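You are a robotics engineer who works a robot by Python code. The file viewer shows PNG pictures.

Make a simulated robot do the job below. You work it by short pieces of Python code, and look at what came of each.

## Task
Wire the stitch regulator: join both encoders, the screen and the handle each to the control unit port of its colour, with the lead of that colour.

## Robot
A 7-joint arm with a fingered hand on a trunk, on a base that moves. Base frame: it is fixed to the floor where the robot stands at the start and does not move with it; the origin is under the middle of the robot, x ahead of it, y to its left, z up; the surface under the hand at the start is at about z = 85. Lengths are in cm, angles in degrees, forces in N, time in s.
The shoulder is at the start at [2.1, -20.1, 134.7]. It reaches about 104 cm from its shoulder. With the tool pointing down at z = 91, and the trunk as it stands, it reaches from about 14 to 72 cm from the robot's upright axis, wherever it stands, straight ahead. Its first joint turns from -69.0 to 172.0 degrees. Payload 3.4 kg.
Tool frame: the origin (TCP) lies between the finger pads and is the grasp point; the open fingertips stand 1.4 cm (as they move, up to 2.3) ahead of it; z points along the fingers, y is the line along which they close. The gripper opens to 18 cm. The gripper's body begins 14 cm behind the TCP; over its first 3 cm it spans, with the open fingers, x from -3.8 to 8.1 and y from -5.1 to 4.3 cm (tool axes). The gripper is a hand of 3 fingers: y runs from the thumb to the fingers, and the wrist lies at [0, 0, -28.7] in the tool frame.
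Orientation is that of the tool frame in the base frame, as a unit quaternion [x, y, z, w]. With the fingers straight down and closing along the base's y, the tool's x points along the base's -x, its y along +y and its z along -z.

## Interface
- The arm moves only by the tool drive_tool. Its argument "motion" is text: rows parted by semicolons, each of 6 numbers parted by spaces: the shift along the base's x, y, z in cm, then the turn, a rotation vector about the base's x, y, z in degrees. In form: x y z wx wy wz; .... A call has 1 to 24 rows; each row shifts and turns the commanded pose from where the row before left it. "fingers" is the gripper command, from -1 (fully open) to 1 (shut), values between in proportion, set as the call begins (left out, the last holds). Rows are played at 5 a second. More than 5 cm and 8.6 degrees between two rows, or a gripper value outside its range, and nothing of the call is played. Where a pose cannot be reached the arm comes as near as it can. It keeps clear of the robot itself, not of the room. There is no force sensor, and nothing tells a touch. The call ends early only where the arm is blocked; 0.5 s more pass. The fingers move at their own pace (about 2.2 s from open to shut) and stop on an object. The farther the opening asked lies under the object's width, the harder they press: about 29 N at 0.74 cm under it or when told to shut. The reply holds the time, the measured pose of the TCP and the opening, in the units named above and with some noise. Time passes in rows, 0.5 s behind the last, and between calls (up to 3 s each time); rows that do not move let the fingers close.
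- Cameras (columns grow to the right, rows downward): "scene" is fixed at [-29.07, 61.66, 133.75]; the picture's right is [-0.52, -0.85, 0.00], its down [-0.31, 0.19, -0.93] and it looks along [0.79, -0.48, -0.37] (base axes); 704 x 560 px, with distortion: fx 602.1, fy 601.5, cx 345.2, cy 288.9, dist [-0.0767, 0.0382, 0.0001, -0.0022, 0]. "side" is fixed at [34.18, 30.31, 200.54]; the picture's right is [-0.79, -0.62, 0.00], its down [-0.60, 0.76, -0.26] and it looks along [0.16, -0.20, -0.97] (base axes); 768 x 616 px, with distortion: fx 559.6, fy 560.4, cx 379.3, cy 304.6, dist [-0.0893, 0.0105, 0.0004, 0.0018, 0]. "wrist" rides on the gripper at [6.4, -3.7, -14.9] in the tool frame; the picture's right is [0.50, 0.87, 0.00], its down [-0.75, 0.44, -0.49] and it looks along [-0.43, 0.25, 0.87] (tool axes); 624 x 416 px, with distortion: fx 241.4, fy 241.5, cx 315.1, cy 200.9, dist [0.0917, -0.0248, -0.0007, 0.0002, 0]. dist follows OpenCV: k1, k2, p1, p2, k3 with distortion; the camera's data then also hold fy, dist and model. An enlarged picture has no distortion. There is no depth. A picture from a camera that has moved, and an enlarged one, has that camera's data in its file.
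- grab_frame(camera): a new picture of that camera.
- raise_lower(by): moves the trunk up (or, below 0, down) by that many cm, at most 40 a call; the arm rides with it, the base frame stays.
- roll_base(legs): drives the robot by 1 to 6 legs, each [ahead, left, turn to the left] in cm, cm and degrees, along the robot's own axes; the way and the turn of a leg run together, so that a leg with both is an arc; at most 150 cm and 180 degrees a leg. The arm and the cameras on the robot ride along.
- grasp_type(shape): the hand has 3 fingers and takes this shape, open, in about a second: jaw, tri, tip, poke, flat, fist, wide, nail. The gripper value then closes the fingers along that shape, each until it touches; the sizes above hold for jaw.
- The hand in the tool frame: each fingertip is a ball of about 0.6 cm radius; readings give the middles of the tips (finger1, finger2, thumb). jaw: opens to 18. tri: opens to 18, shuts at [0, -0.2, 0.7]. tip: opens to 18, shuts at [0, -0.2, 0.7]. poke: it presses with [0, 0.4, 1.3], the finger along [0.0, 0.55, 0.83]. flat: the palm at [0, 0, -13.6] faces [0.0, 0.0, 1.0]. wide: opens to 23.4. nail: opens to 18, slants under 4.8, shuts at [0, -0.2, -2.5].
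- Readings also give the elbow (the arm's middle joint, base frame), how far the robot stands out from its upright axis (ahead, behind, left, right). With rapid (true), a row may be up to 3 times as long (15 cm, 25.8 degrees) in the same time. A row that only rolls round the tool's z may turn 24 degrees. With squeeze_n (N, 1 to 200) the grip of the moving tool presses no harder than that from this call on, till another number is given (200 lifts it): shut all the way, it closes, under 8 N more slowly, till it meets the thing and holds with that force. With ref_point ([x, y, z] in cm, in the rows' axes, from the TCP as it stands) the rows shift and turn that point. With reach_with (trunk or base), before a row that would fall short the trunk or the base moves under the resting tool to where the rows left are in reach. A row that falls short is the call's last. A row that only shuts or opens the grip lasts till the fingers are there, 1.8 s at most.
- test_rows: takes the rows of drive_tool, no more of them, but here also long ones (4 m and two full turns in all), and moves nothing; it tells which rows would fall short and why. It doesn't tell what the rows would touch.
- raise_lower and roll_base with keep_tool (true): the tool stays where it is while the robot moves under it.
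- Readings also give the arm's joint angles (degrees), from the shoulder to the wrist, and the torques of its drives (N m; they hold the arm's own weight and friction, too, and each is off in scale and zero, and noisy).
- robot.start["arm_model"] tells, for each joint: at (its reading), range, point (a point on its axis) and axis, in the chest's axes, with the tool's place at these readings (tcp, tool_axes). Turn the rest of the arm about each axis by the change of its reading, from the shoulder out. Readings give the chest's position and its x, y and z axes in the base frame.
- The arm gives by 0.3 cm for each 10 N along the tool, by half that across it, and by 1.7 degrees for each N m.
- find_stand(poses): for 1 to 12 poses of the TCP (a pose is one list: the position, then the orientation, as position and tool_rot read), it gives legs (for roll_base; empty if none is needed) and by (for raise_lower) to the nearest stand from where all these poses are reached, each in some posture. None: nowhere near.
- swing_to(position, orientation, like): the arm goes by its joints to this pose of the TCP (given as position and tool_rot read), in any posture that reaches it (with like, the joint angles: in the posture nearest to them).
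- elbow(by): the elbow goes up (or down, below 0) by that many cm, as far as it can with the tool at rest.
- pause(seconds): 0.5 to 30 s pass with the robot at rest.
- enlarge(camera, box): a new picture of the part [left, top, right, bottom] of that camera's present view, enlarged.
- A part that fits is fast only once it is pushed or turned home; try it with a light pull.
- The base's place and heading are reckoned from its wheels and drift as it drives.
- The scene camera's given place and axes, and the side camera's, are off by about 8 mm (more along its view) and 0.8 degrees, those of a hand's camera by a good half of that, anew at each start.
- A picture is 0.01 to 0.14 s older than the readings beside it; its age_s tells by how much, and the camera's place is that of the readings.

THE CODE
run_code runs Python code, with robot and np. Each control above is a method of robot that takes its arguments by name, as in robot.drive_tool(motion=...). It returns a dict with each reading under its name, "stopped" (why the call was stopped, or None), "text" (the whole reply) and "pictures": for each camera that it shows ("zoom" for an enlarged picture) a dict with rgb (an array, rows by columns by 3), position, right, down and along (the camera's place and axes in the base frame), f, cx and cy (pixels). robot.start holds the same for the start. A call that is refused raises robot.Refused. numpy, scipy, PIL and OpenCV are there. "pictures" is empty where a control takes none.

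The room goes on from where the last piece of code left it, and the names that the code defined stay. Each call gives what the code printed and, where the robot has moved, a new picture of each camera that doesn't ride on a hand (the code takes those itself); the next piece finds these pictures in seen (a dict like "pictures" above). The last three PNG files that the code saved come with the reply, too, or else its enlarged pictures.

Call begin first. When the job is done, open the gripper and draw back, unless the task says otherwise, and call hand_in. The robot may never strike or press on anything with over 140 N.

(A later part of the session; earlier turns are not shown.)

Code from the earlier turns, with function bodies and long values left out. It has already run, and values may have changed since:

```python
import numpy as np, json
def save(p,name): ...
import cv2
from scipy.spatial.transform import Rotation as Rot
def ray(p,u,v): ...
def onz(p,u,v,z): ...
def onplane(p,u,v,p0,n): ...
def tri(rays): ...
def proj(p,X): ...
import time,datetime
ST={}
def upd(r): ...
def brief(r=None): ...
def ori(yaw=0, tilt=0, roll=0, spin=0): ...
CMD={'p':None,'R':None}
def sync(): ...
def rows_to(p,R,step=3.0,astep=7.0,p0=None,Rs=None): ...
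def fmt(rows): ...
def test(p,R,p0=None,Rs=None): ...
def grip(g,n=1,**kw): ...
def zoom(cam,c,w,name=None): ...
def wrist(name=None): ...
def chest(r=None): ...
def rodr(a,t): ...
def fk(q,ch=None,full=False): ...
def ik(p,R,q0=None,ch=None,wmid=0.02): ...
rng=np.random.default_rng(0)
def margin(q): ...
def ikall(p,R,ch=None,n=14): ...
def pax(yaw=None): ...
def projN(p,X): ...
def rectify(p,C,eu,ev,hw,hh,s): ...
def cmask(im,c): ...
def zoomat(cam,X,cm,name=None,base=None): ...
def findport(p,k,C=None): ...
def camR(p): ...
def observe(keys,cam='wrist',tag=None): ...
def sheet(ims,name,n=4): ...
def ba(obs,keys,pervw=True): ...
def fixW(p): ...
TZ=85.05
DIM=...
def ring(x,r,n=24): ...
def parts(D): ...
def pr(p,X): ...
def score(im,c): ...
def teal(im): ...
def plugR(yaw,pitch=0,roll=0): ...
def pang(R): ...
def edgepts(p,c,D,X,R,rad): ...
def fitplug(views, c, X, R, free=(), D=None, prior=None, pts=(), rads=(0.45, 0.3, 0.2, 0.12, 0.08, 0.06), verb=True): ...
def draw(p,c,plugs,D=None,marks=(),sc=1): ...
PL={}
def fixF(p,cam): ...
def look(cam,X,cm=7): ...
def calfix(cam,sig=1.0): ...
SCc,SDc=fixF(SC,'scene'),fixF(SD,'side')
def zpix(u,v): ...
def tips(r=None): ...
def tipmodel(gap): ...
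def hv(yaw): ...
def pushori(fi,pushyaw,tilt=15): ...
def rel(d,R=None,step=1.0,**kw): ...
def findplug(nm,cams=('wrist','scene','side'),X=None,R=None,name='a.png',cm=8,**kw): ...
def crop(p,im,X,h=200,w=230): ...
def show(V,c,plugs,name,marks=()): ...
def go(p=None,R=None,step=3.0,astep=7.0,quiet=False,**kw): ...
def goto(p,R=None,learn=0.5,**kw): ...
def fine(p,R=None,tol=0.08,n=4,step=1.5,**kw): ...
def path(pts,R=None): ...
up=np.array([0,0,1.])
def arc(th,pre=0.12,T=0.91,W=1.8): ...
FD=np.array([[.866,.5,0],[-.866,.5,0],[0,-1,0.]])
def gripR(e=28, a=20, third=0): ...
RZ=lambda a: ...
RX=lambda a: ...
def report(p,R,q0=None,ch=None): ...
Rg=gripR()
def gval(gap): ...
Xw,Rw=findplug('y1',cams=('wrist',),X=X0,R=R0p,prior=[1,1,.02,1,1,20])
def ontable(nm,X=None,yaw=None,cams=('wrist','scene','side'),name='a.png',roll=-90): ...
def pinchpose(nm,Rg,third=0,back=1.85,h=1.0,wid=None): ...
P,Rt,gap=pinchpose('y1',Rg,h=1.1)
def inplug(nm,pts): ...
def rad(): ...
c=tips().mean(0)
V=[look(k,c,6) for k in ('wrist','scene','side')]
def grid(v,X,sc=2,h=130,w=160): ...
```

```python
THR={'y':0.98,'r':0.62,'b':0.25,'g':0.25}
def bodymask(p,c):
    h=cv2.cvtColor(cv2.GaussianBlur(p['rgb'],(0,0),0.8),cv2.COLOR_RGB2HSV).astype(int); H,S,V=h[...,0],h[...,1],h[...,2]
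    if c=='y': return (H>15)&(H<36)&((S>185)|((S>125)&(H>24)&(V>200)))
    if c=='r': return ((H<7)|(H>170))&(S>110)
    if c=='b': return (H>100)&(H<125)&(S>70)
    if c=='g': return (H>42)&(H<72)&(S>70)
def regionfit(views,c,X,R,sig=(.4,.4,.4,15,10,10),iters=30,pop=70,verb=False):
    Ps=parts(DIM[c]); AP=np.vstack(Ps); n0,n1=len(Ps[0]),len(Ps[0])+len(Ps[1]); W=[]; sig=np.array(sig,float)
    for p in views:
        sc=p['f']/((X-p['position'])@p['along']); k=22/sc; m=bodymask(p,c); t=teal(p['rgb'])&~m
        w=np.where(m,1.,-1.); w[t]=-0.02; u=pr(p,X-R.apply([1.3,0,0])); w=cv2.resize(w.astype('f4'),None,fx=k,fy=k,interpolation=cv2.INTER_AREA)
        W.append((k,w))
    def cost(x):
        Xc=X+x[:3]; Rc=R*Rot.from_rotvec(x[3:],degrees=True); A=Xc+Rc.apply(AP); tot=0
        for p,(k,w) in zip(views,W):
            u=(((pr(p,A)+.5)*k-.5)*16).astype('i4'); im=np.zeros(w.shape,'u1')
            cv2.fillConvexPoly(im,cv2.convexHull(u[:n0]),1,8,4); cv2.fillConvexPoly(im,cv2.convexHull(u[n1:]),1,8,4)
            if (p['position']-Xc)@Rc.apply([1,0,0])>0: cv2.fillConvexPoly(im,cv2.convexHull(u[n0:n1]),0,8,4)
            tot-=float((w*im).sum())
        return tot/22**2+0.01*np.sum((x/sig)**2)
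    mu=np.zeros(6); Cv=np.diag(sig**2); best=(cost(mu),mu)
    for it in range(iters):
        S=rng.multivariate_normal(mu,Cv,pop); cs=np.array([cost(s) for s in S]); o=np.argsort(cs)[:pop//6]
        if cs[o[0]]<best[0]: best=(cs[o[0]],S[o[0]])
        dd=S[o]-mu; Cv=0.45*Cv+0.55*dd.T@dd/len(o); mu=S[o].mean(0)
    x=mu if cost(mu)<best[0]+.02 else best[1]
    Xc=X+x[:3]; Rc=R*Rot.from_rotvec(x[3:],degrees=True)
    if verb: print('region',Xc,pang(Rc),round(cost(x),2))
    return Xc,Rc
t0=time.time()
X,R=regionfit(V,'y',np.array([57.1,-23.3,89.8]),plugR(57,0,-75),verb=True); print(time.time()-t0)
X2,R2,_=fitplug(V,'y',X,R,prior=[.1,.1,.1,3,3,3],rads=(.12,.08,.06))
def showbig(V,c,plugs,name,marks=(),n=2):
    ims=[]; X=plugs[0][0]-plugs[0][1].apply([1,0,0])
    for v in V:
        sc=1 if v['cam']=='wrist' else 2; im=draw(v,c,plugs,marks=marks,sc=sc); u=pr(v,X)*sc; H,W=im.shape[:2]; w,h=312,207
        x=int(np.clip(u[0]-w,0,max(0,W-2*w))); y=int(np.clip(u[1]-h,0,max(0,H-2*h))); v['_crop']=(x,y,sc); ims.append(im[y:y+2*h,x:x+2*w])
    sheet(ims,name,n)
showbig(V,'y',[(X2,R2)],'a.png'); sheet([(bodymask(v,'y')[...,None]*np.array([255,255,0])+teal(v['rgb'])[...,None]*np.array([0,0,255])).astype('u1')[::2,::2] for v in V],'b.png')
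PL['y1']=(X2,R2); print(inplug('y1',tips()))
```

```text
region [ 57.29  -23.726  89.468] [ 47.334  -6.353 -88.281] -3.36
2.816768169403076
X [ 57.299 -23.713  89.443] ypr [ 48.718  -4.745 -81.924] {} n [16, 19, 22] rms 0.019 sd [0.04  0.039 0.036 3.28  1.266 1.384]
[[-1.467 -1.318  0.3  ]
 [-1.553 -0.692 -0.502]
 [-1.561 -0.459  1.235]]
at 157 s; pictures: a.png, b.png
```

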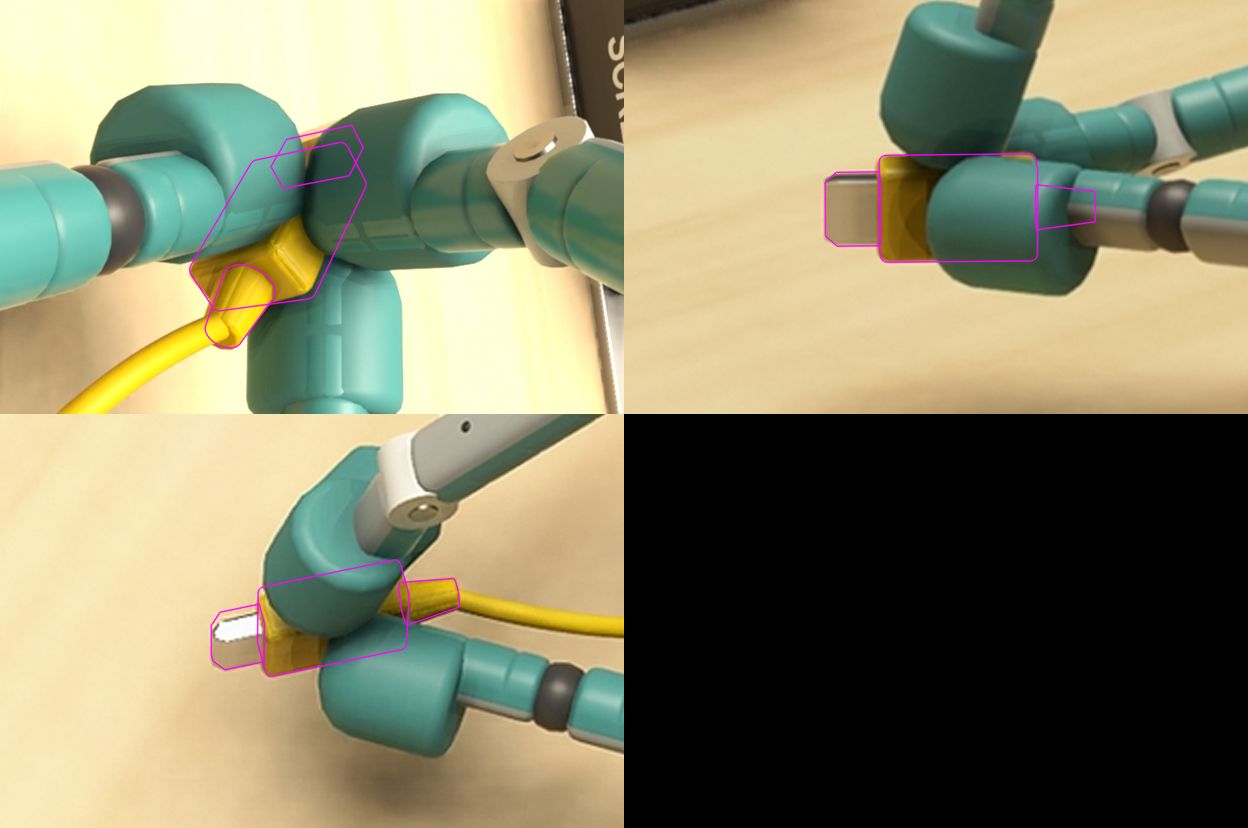

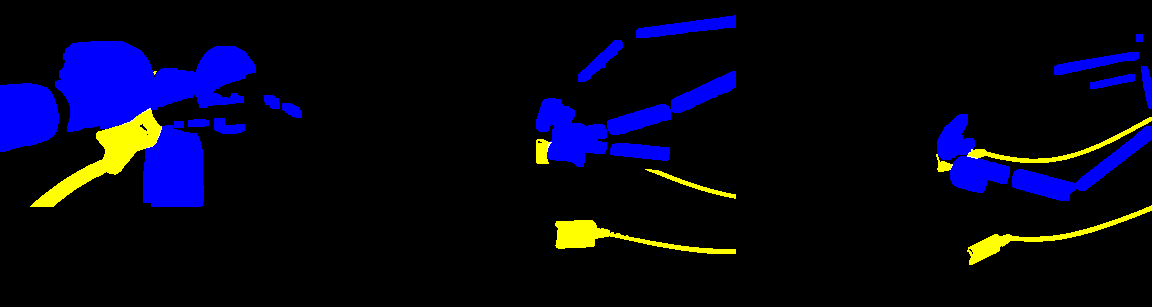

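```python
TEAL={'lo':55}
def teal(im):
    h=cv2.cvtColor(cv2.GaussianBlur(im,(0,0),1.2),cv2.COLOR_RGB2HSV); m=(h[...,0]>TEAL['lo'])&(h[...,0]<97)&(h[...,1]>35)
    m=cv2.morphologyEx(m.astype('u1'),cv2.MORPH_OPEN,np.ones((5,5),'u1')); return cv2.dilate(m,np.ones((7,7),'u1'))>0
def clean(V):
    for v in V:
        for k in list(v):
            if k.startswith('_sc'): del v[k]
clean(V)
X,R=regionfit(V,'y',X2,plugR(50,-4,-70),verb=True)
pts=[(V[0],(-2.72,0.87,0.42),(191,270)),(V[0],(-2.72,-0.87,-0.42),(304,291)),(V[0],(-2.72,-0.87,0.42),(270,245))]
X2,R2,_=fitplug(V,'y',X,R,prior=[.2,.2,.2,8,5,5],rads=(.2,.12,.08,.06),pts=pts)
showbig(V,'y',[(X2,R2)],'a.png',marks=tips()); PL['y1']=(X2,R2); print(inplug('y1',tips()))
for v in V[:1]:
    X3,R3,_=fitplug([v],'y',X2,R2,prior=[.2,.2,.2,8,5,5],rads=(.2,.12,.08,.06),pts=pts)
X3,R3,_=fitplug(V[1:],'y',X2,R2,prior=[.2,.2,.2,8,5,5],rads=(.2,.12,.08,.06))
```

```text
region [ 57.391 -23.842  89.427] [ 45.561  -5.659 -74.072] -4.72
X [ 57.222 -23.617  89.523] ypr [ 50.616  -2.61  -90.289] {} n [22, 16, 22] rms 0.035 sd [0.029 0.025 0.032 1.529 0.917 1.015]
[[-1.433 -1.321  0.029]
 [-1.57  -0.587 -0.668]
 [-1.519 -0.613  1.084]]
X [ 57.175 -23.651  89.745] ypr [ 49.772   0.496 -93.205] {} n [20] rms 0.031 sd [0.238 0.097 0.299 1.855 1.218 1.825]
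X [ 57.351 -23.742  89.425] ypr [ 47.791  -4.653 -77.061] {} n [16, 20] rms 0.009 sd [0.049 0.042 0.04  4.056 1.938 2.678]
at 157 s; pictures: a.png
```

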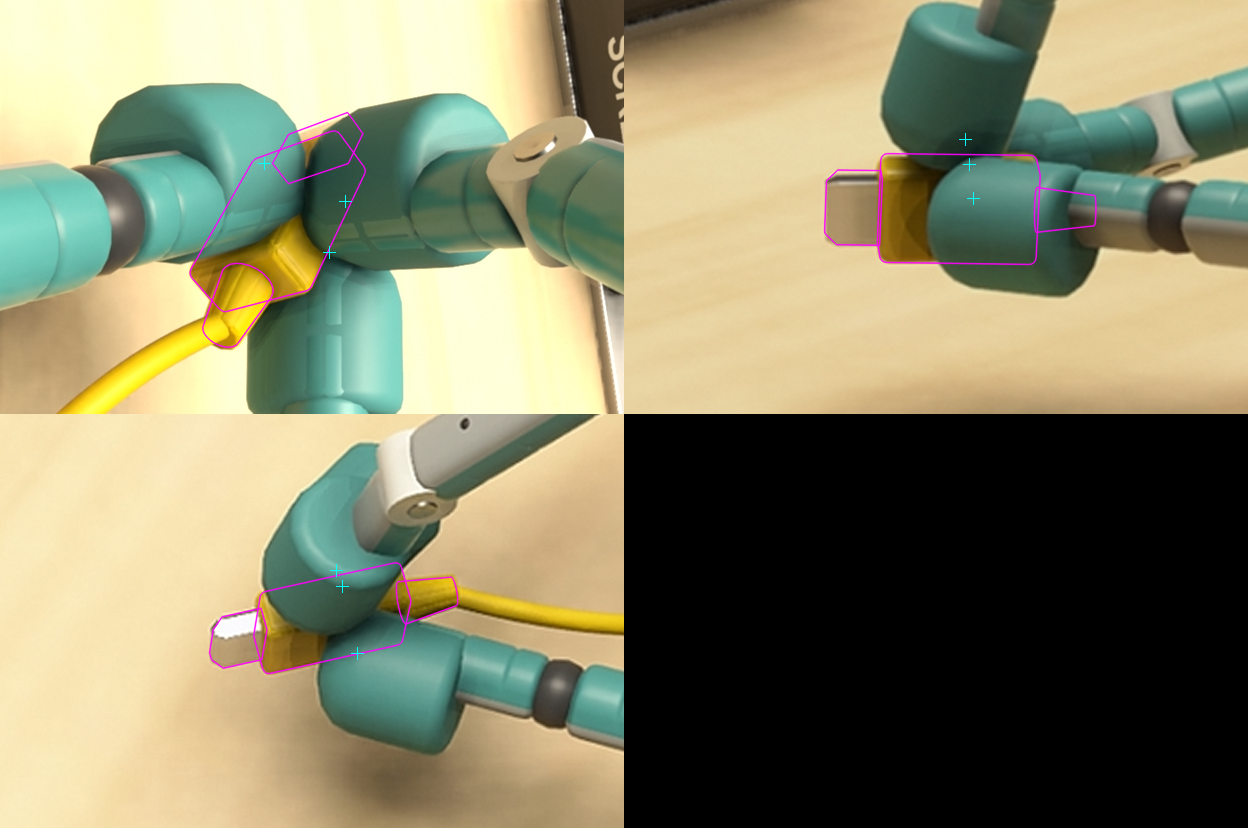

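```python
def handpts(p,R,rs):
    out=[]
    for f,r in zip(FD,np.broadcast_to(rs,3)):
        k=6.26+0.54*(r-1.48); kz=-7.0-0.33*(r-1.48)
        for (a,z,rad_) in [(r,.7,.6),(r+(k-r)*.43,.7+(kz-.7)*.43,.65),(k,kz,.75),(3.3,-13.8,.8)]: out.append(np.r_[p+R.apply(f*a+[0,0,z]),rad_])
    out.append(np.r_[p+R.apply([6.4,-3.7,-15.5]),2.5]); out.append(np.r_[p+R.apply([0,0,-28.7]),8])
    return np.array(out)
def clear(p,R,rs):
    h=handpts(np.array(p,float),R,rs); c=h[:,2]-h[:,3]-TZ; return 'balls %s knuckles %s cam %.1f wrist %.1f'%(c[[0,4,8]].round(2),c[[2,6,10]].round(2),c[12],c[13])
def sethold(X,R): ST['hX']=ST['R'].inv().apply(X-ST['p']); ST['hR']=ST['R'].inv()*R
def held(): return ST['p']+ST['R'].apply(ST['hX']),ST['R']*ST['hR']
def toolfor(X,R): Rt=R*ST['hR'].inv(); return np.array(X,float)-Rt.apply(ST['hX']),Rt
sethold(np.array([57.27,-23.68,89.5]),plugR(49,-4,-85))
w0=zoom('wrist',(315,200),104)['rgb']
for ang in [(-85,-4,94),(-45,-8,94),(-5,-12,94)]:
    p,Rt=toolfor([58,-23,ang[2]],plugR(49,ang[1],ang[0])); print(clear(p,Rt,1.0)); print(test(p,Rt)[:120])
ims=[]
for ang in [(-85,-4,94),(-45,-8,94),(-5,-12,94)]:
    p,Rt=toolfor([58,-23,ang[2]],plugR(49,ang[1],ang[0])); goto(p,Rt,step=1.5,astep=5); upd(robot.pause(seconds=1)); ims.append(look('scene',[52,-27,88],20)['rgb']); print(rad(),ST['r']['joint angles'])
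w1=zoom('wrist',(315,200),104)['rgb']
sheet(ims,'a.png',2); sheet([w0,w1],'b.png')
```

```text
balls [10.24  8.92  8.92] knuckles [18.05 10.09 10.13] cam 18.4 wrist 15.8
every row is in reach
fingertips at the last pose, as now bent (base frame): [[56.9, -24.2, 94.9], [57.3, -24.8, 94.2], 
balls [9.95 8.48 9.58] knuckles [16.44  7.64 14.21] cam 21.4 wrist 15.9
every row is in reach
fingertips at the last pose, as now bent (base frame): [[57.6, -24.7, 94.8], [57.5, -25.0, 93.8], 
balls [8.97 8.1  9.74] knuckles [11.38  6.14 15.99] cam 18.4 wrist 10.8
every row is in reach
fingertips at the last pose, as now bent (base frame): [[57.9, -25.1, 94.2], [57.3, -24.9, 93.4], 
[0.371 0.954 1.032] [1.2, 65.6, -24.6, 117.9, 79.3, -22.5, 35.2]
[0.371 0.904 1.032] [15.3, 60.3, -23.5, 100.8, 112.2, -49.4, 42.8]
[0.371 0.904 1.032] [23.1, 53.5, -24.9, 81.5, 127.4, -66.5, 63.6]
at 166 s; pictures: scene, side, a.png, b.png
```

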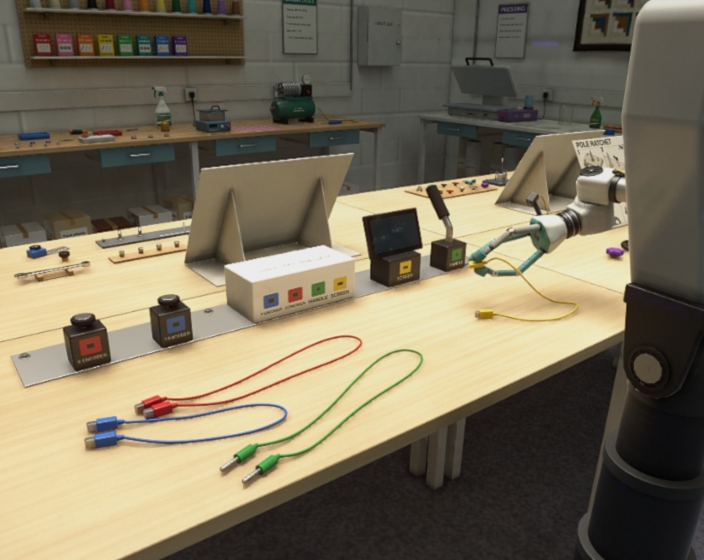

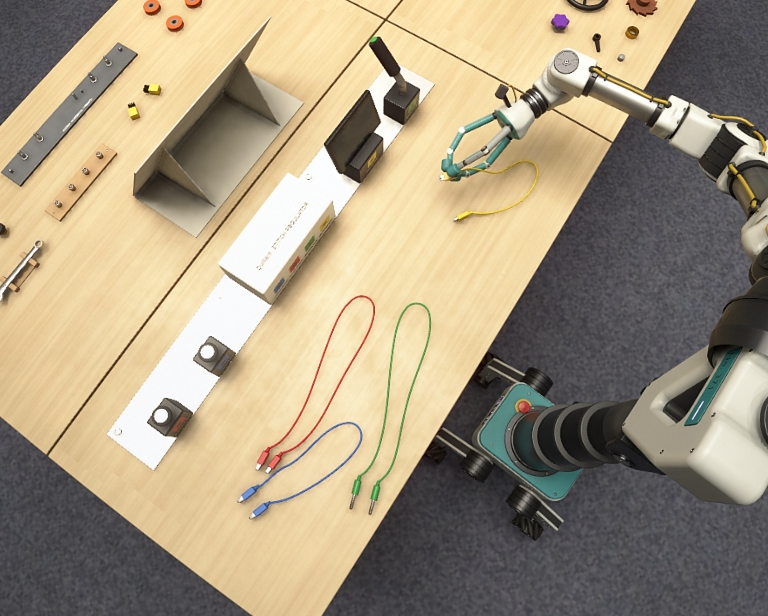

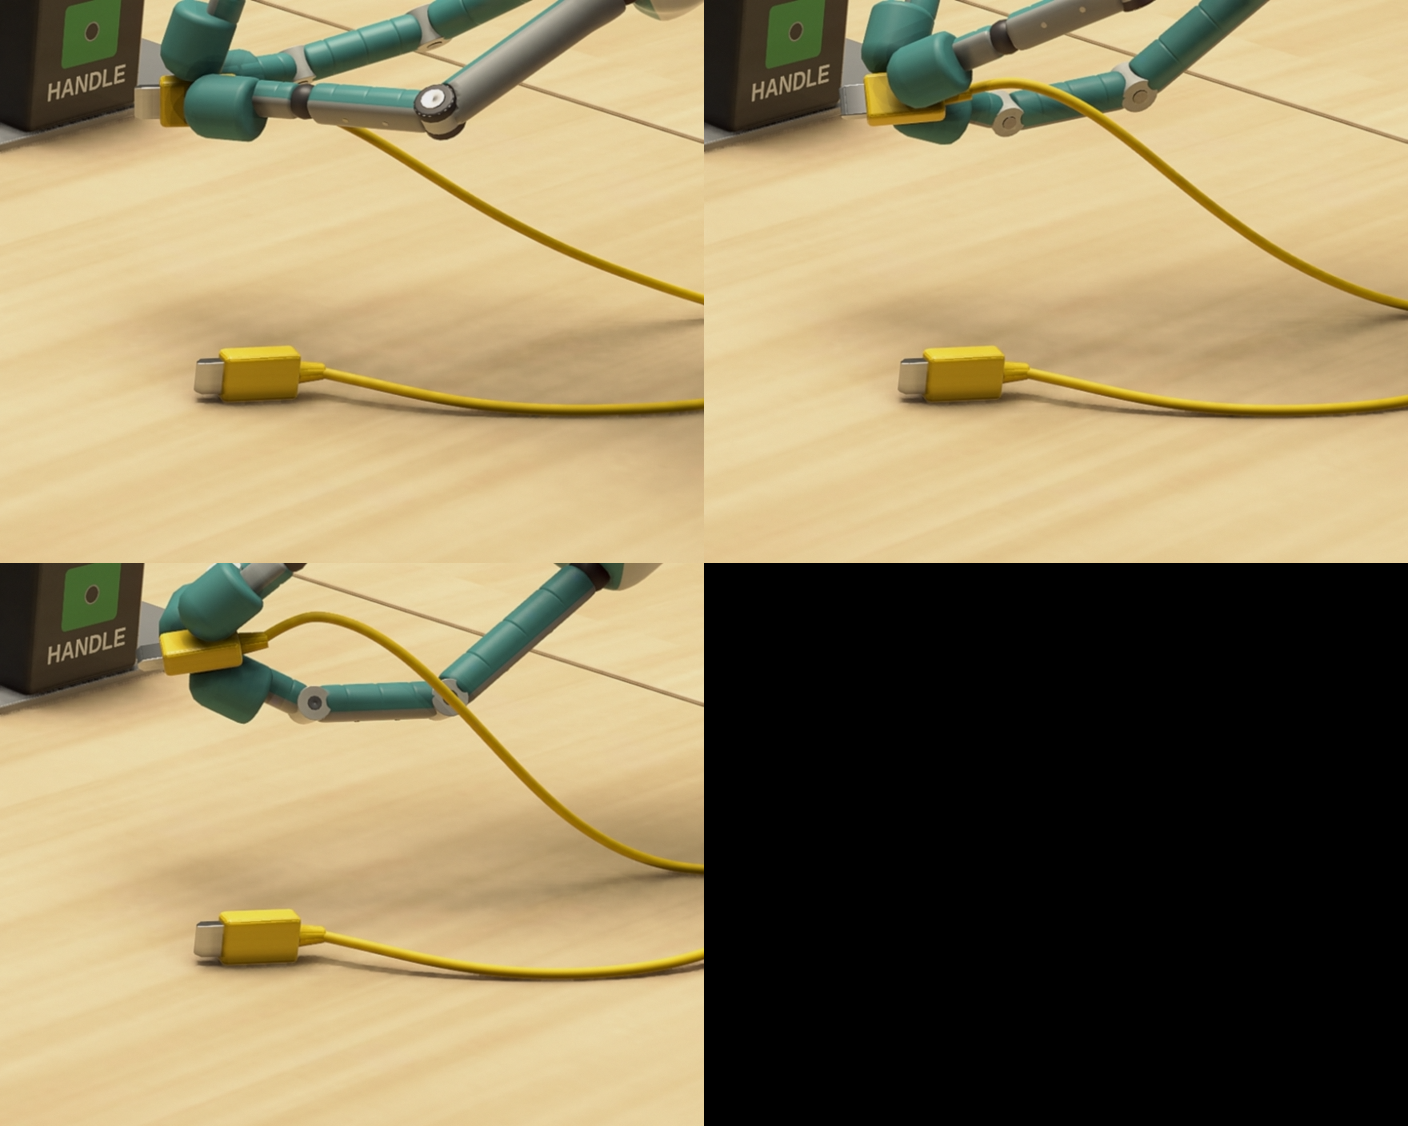

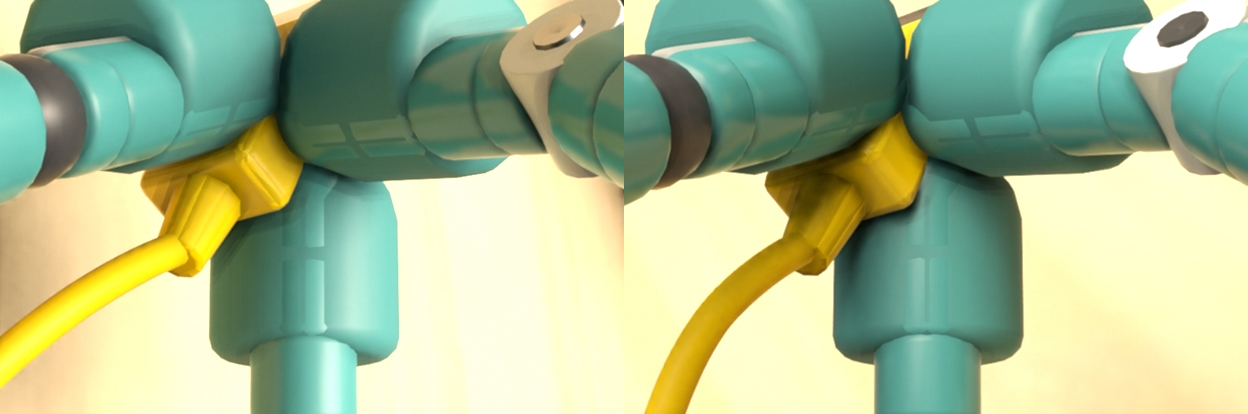

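```python
X,R=held(); c=X-R.apply([1,0,0])
V=[look(k,c,6) for k in ('scene','side')]
X1,R1=regionfit(V,'y',X,R,verb=True)
X2,R2,_=fitplug(V,'y',X1,R1,prior=[.2,.2,.2,8,5,5],rads=(.15,.12,.08,.06))
print('pred',X,pang(R))
showbig(V,'y',[(X2,R2)],'a.png',marks=tips()); PL['y1']=(X2,R2); print(inplug('y1',tips()))
save(look('scene',ST['p']+ST['R'].apply([0,0,-20]),35),'b.png')
```

```text
region [ 58.127 -22.866  94.305] [ 51.771  -8.877 -20.82 ] -3.61
X [ 58.063 -22.822  94.24 ] ypr [ 53.014 -10.04  -15.069] {} n [30, 18] rms 0.024 sd [0.034 0.043 0.066 4.936 1.926 1.986]
pred [ 57.88  -22.823  93.945] [ 49.025 -12.107  -4.801]
[[-1.424 -1.061 -0.146]
 [-1.712 -0.158 -0.808]
 [-1.587 -0.399  0.875]]
at 166 s; pictures: a.png, b.png
```

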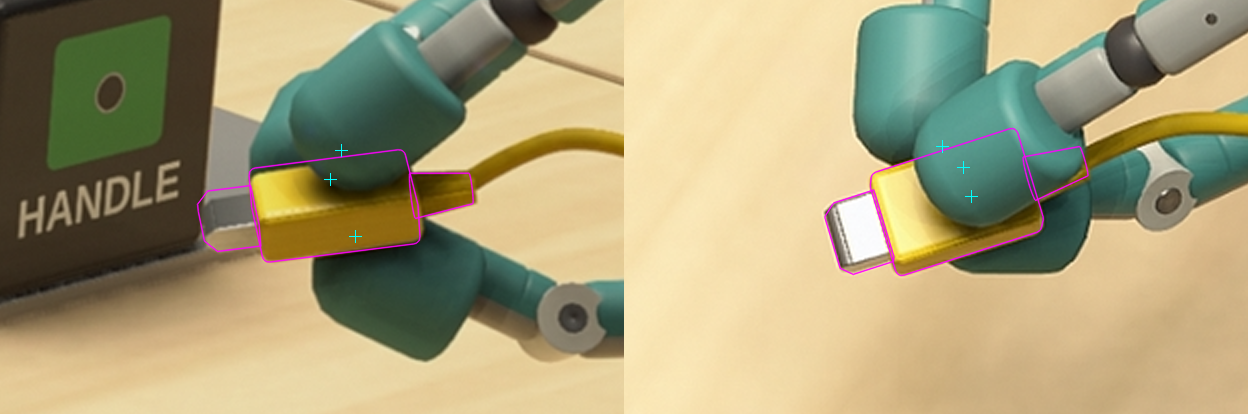

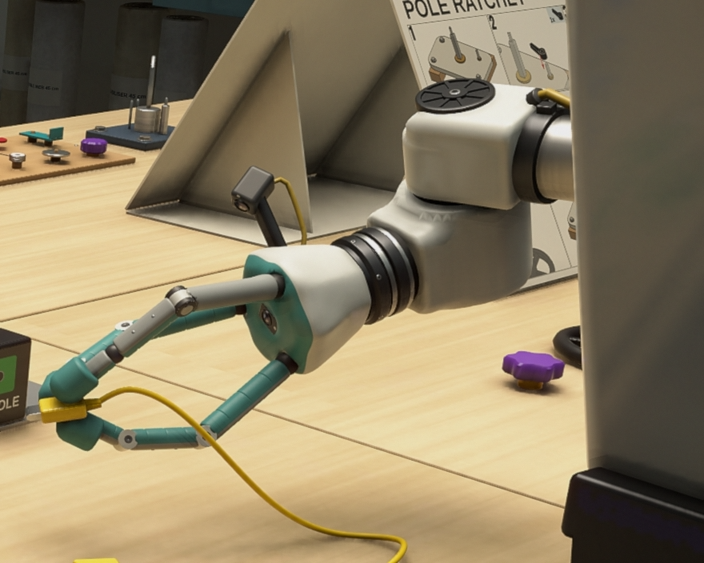

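```python
sethold(X2,plugR(51.5,-10.5,-11))
Xt=np.array([58,-23,TZ+1.25]); Rt_=plugR(45,-30,-8)
p,Rt=toolfor(Xt,Rt_); print(clear(p,Rt,rad())); print(clear(p,Rt,1.7)); print('tip',Xt+Rt_.apply([[.95,.6,-.1],[.95,-.6,-.1]])-[0,0,TZ]); print(test(p+[0,0,3],Rt)[:100])
goto(p+[0,0,3],Rt,step=1.5,astep=5); goto(p+[0,0,1],step=.7); fine(p,n=2,step=.4); print(clear(ST['p'],ST['R'],rad()))
sheet([look('scene',Xt,10)['rgb'],look('side',Xt,10)['rgb']],'a.png')
```

```text
balls [1.28 0.76 2.12] knuckles [ 4.61  1.77 10.15] cam 13.4 wrist 10.9
balls [1.09 0.27 2.64] knuckles [ 4.76  1.66 10.55] cam 13.4 wrist 10.9
tip [[ 58.107 -22.072   0.617]
 [ 59.006 -22.854   0.762]]
every row is in reach
fingertips at the last pose, as now bent (base frame): [[57.8, -24.9, 89.6], [
fine: err [-0.078 -0.056 -0.035] bias [0.174 0.317 0.401] iters 1
balls [1.25 0.77 2.09] knuckles [ 4.56  1.71 10.11] cam 13.3 wrist 10.7
at 171 s; pictures: scene, side, a.png
```

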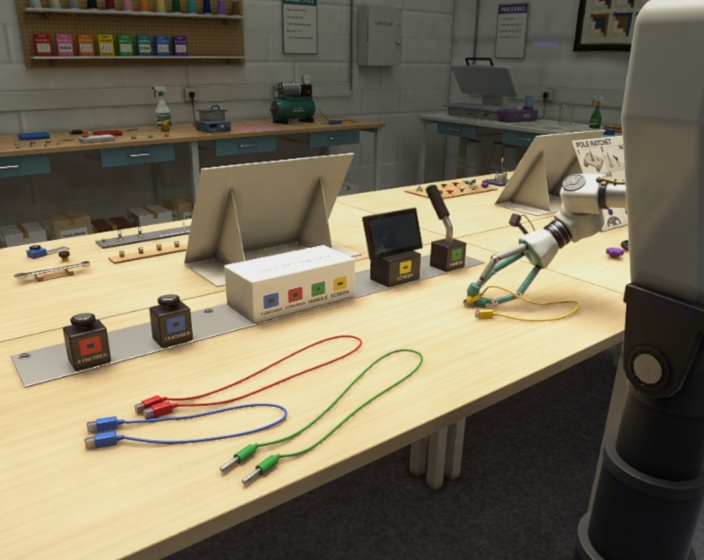

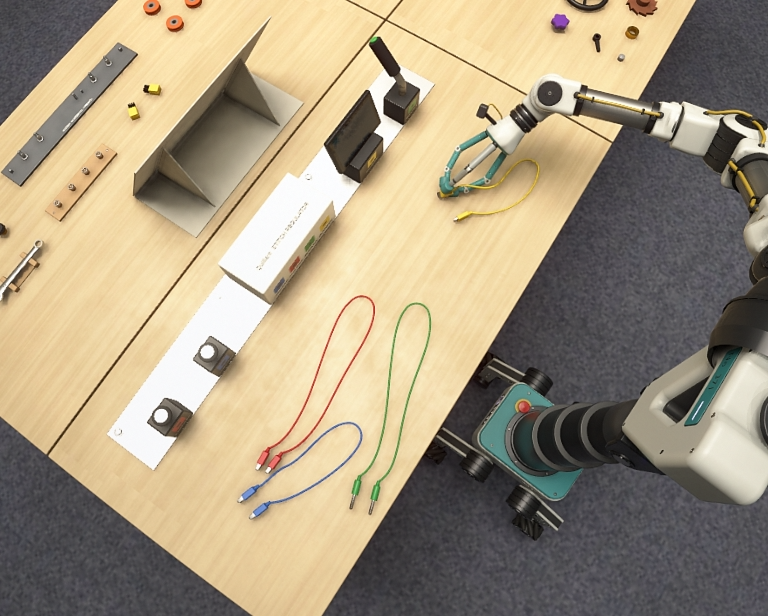

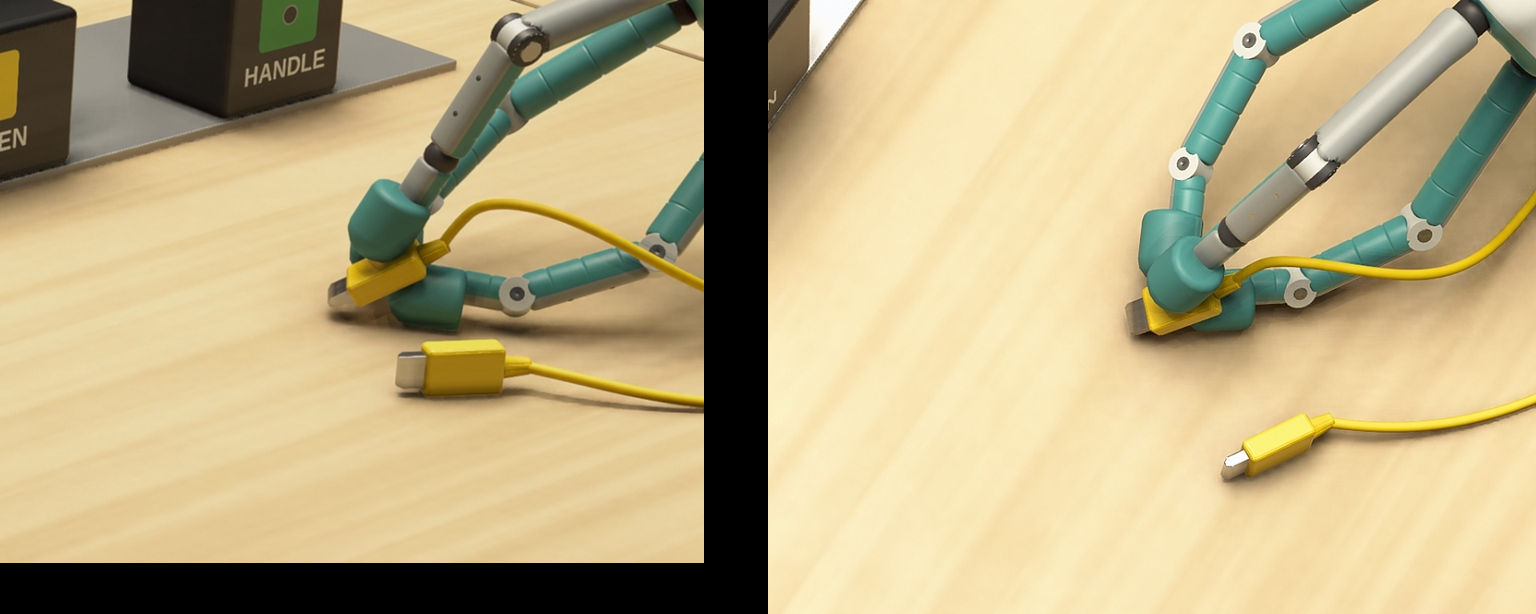

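```python
rel([0,0,-0.15]); grip(gval(2.2),3); ims=[look('scene',Xt,10)['rgb']]
rt=hv(45-90); bk=-hv(45)
rel(rt*1.0+bk*0.8+[0,0,.1],step=.4); ims.append(look('scene',Xt,10)['rgb'])
rel(rt*1.8+bk*0.5+[0,0,.1],step=.5); ims.append(look('scene',Xt,10)['rgb']); ims.append(look('side',Xt,10)['rgb'][:563,:704])
sheet(ims,'a.png',2)
```

```text
gap 2.3 tips [[1.52, 0.78, 0.69], [-1.4, 0.75, 0.56], [0.11, -1.71, 0.67]] pos [57.54, -24.87, 87.25]
at 176 s; pictures: scene, side, a.png
```

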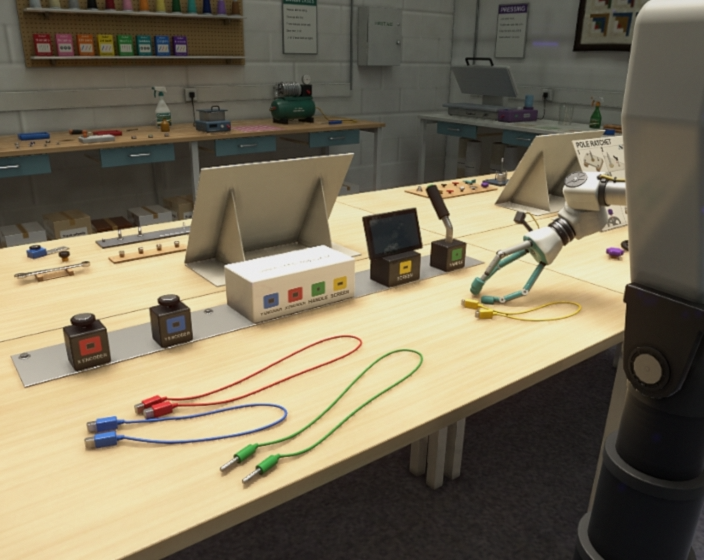

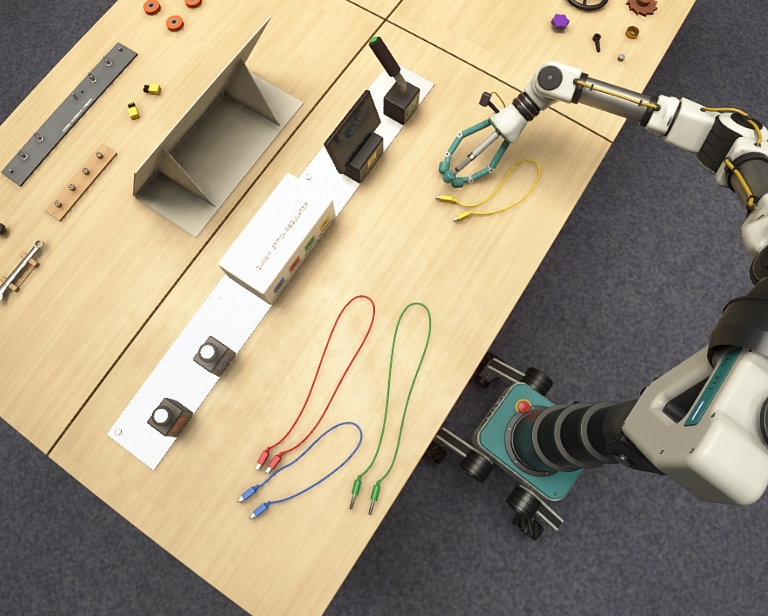

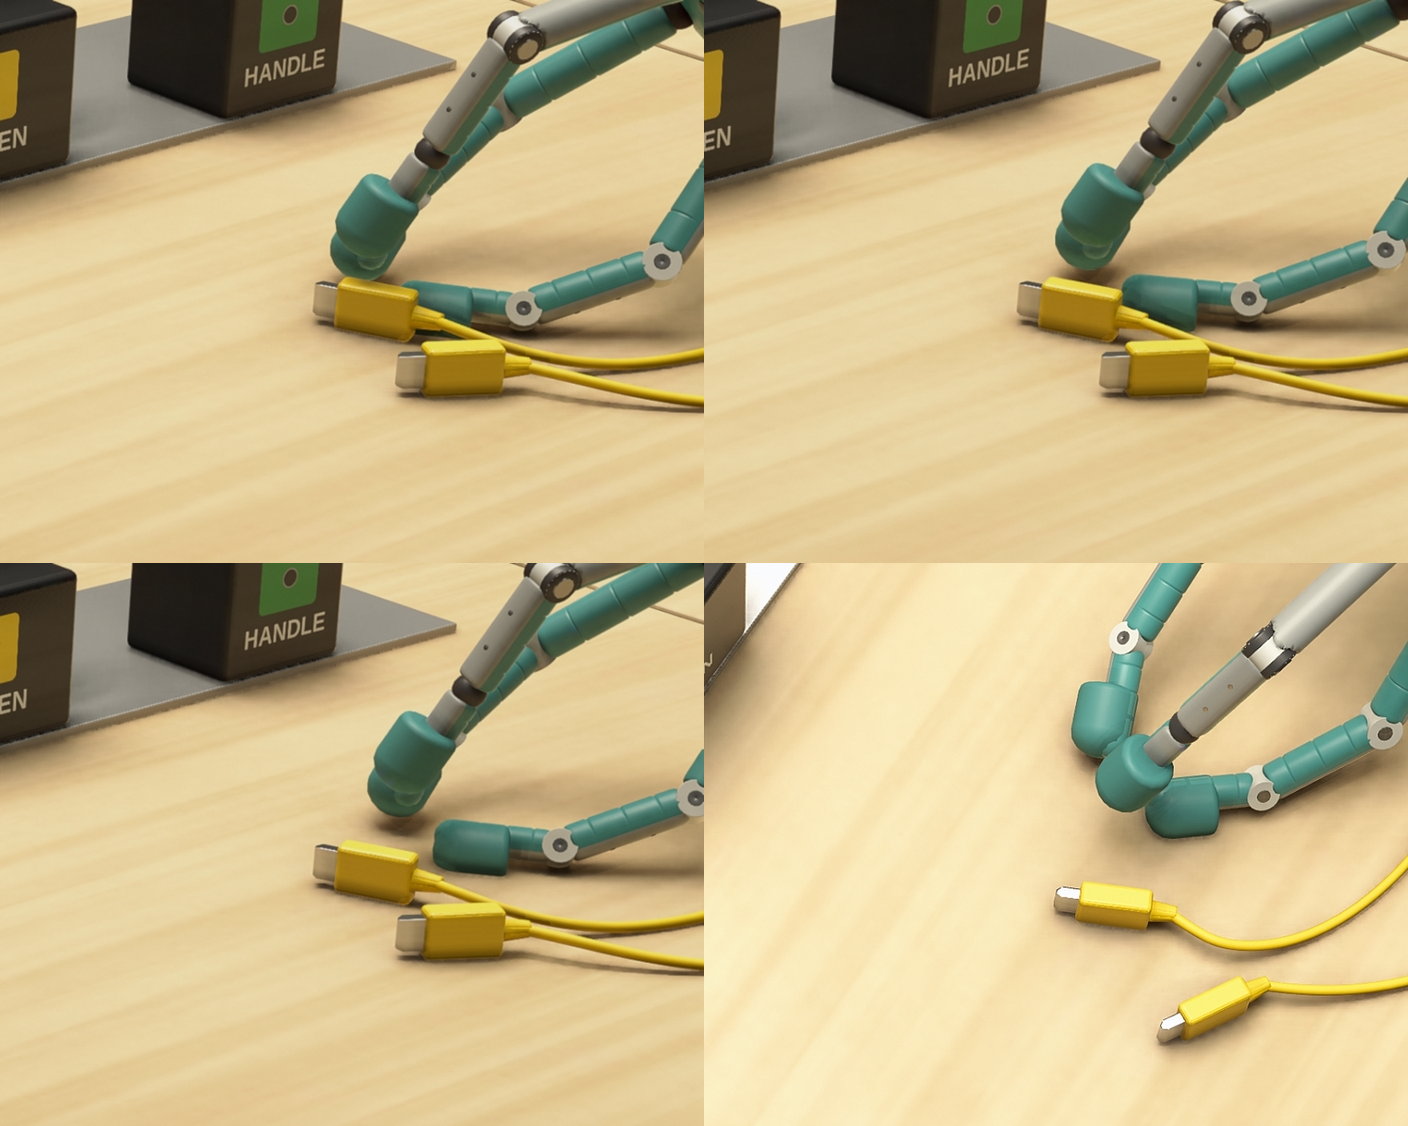

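```python
rel([0,0,6],step=2); grip(0.1,3)
A=onz(SDc,*(np.array([436,198.5])),TZ+1.4); print(A)
Rp=pushori(0,-58); print(test([60,-25,95],Rp)[:200])
```

```text
gap 8.06 tips [[3.97, 2.32, 0.68], [-4.16, 2.35, 0.72], [0.01, -4.69, 0.66]] pos [58.74, -27.72, 93.35]
[ 58.038 -21.284  86.45 ]
every row is in reach
fingertips at the last pose, as now bent (base frame): [[57.6, -21.7, 92.7], [64.7, -25.2, 94.5], [57.8, -29.5, 94.5]]
at 179 s; pictures: scene, side
```

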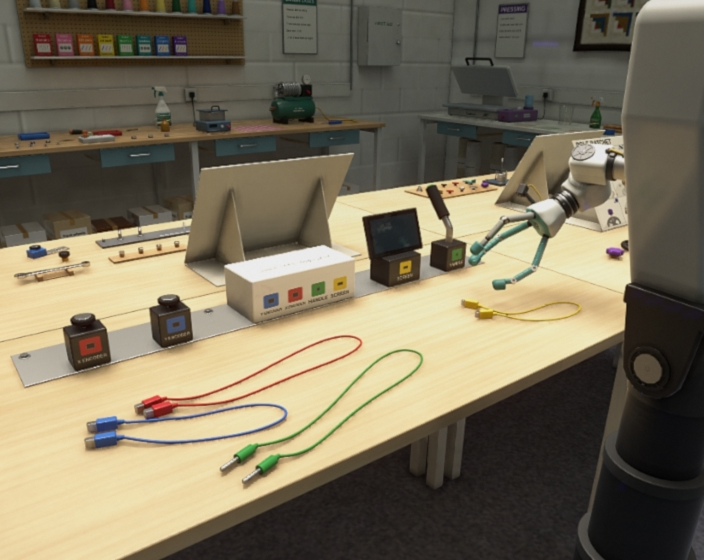

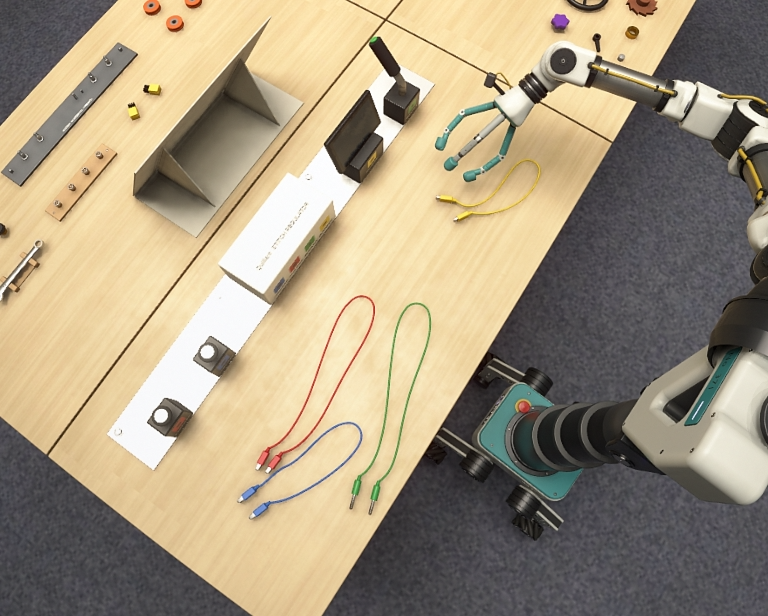

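```python
goto([58,-26,99]); goto([58,-25,98],Rp); goto([58,-24,93]); brief()
def locate(nm,X,yaw,roll=-90,cams=('wrist','scene','side'),name='a.png',sig=(.6,.6,.02,.5,10,.5)):
    c=nm[0]; X=np.array(X,float); X[2]=TZ+DIM[c]['W' if roll else 'T']/2; R=plugR(yaw,0,roll)
    TEAL['lo']=74 if c=='g' else 55
    V=[look(k,X-R.apply([1.0,0,0]),8) for k in cams]; V=[v for v in V if v is not None]; ST['V']=V
    if not roll: sig=(sig[0],sig[1],sig[2],sig[3],sig[5],sig[4])
    X,R=regionfit(V,c,X,R,sig,iters=16,pop=60)
    X,R,_=fitplug(V,c,X,R,prior=[.3,.3,.1,3,3,3],rads=(.2,.12,.08,.06)); PL[nm]=(X,R)
    if name: show(V,c,[(X,R)],name)
    return X,R
X,R=locate('y1',[57.6,-21.4,0],31)
```

```text
t 185.8 pos [57.77, -24.15, 92.99] rot [0.239, 0.962, -0.093, 0.092] gap 8.07 tips [[4.15, 2.24, 0.64], [-4.16, 2.35, 0.72], [0.01, -4.69, 0.66]] J [62.0, 43.4, -77.3, 108.1, 55.6, -97.4, -0.4] stopped None
X [ 57.509 -22.078  85.945] ypr [ 29.939   0.035 -88.547] {} n [76, 82, 29] rms 0.024 sd [0.013 0.013 0.021 0.609 0.414 0.555]
at 186 s; pictures: scene, side, a.png
```

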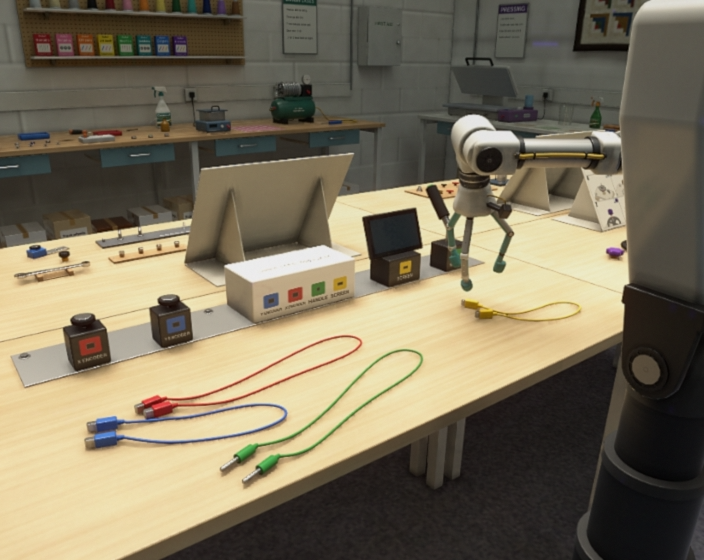

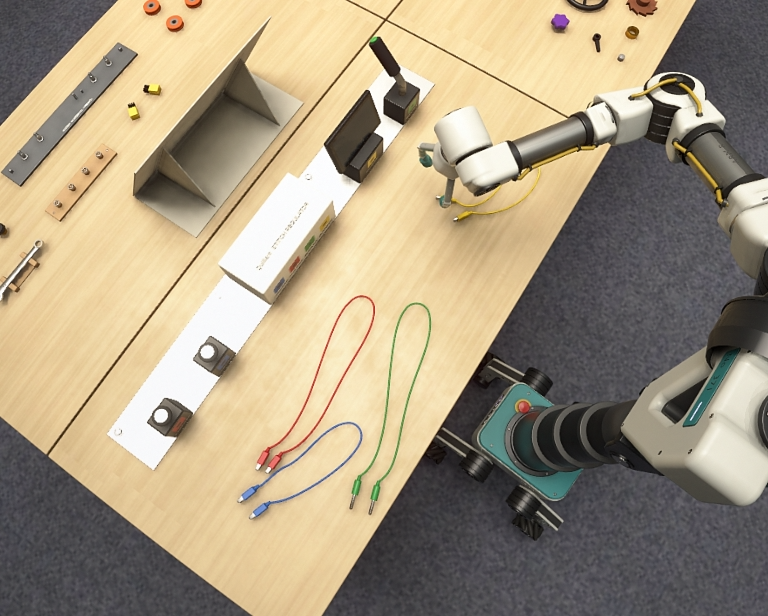

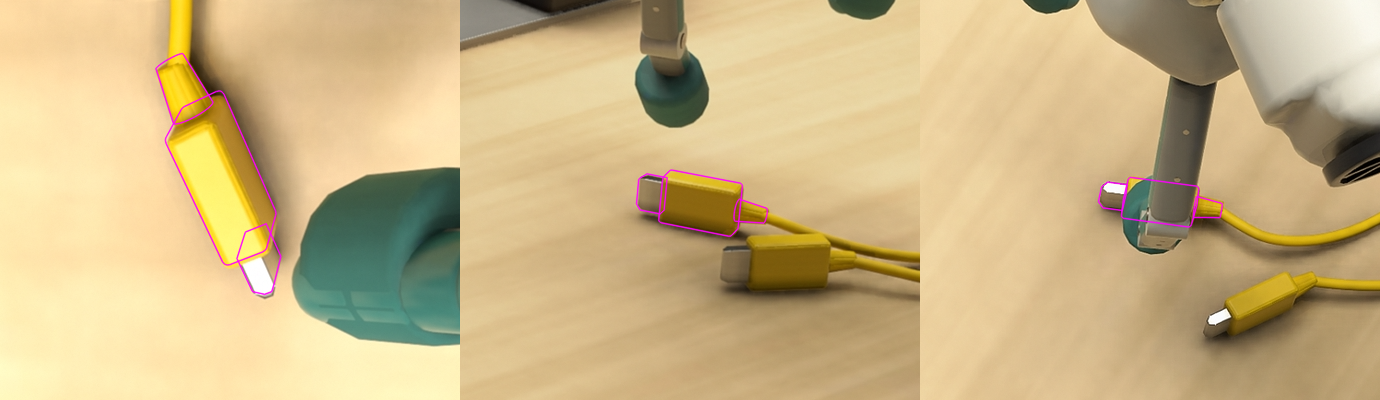

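```python
yaw=pang(R)[0]; Cb=X-R.apply([1.5,0,0]); d=hv(yaw-90); O=np.r_[Cb[:2],TZ]+d*0.455
toff=CMD['R'].apply(tipmodel(8.07)[0])
def bp(x,z): return O+d*x+up*z-toff
goto(bp(-2.1,3)); fine(bp(-2.1,0.85),n=3)
ims=[]
for seg in [[(-1.7,.85),(-1.3,.85)],[(-1.05,1.15),(-.75,1.45)],[(-.4,1.7),(0,1.9)],[(.5,2.0),(1.0,2.0)]]:
    path([bp(*s) for s in seg]); b=tips()[0]-O; print(b@d,b[2]); ims.append(look('wrist',Cb+d,8)['rgb'])
sheet(ims,'a.png',2); save(look('scene',Cb,8),'b.png')
```

```text
fine: err [ 0.025 -0.006 -0.006] bias [0.197 0.306 0.625] iters 1
-1.538867650542732 0.9331524578544332
-0.7898182419958639 1.4066128795041521
-0.11648564877934707 1.936612879504139
0.8843261599622056 2.0566128795041436
at 192 s; pictures: scene, side, a.png, b.png
```

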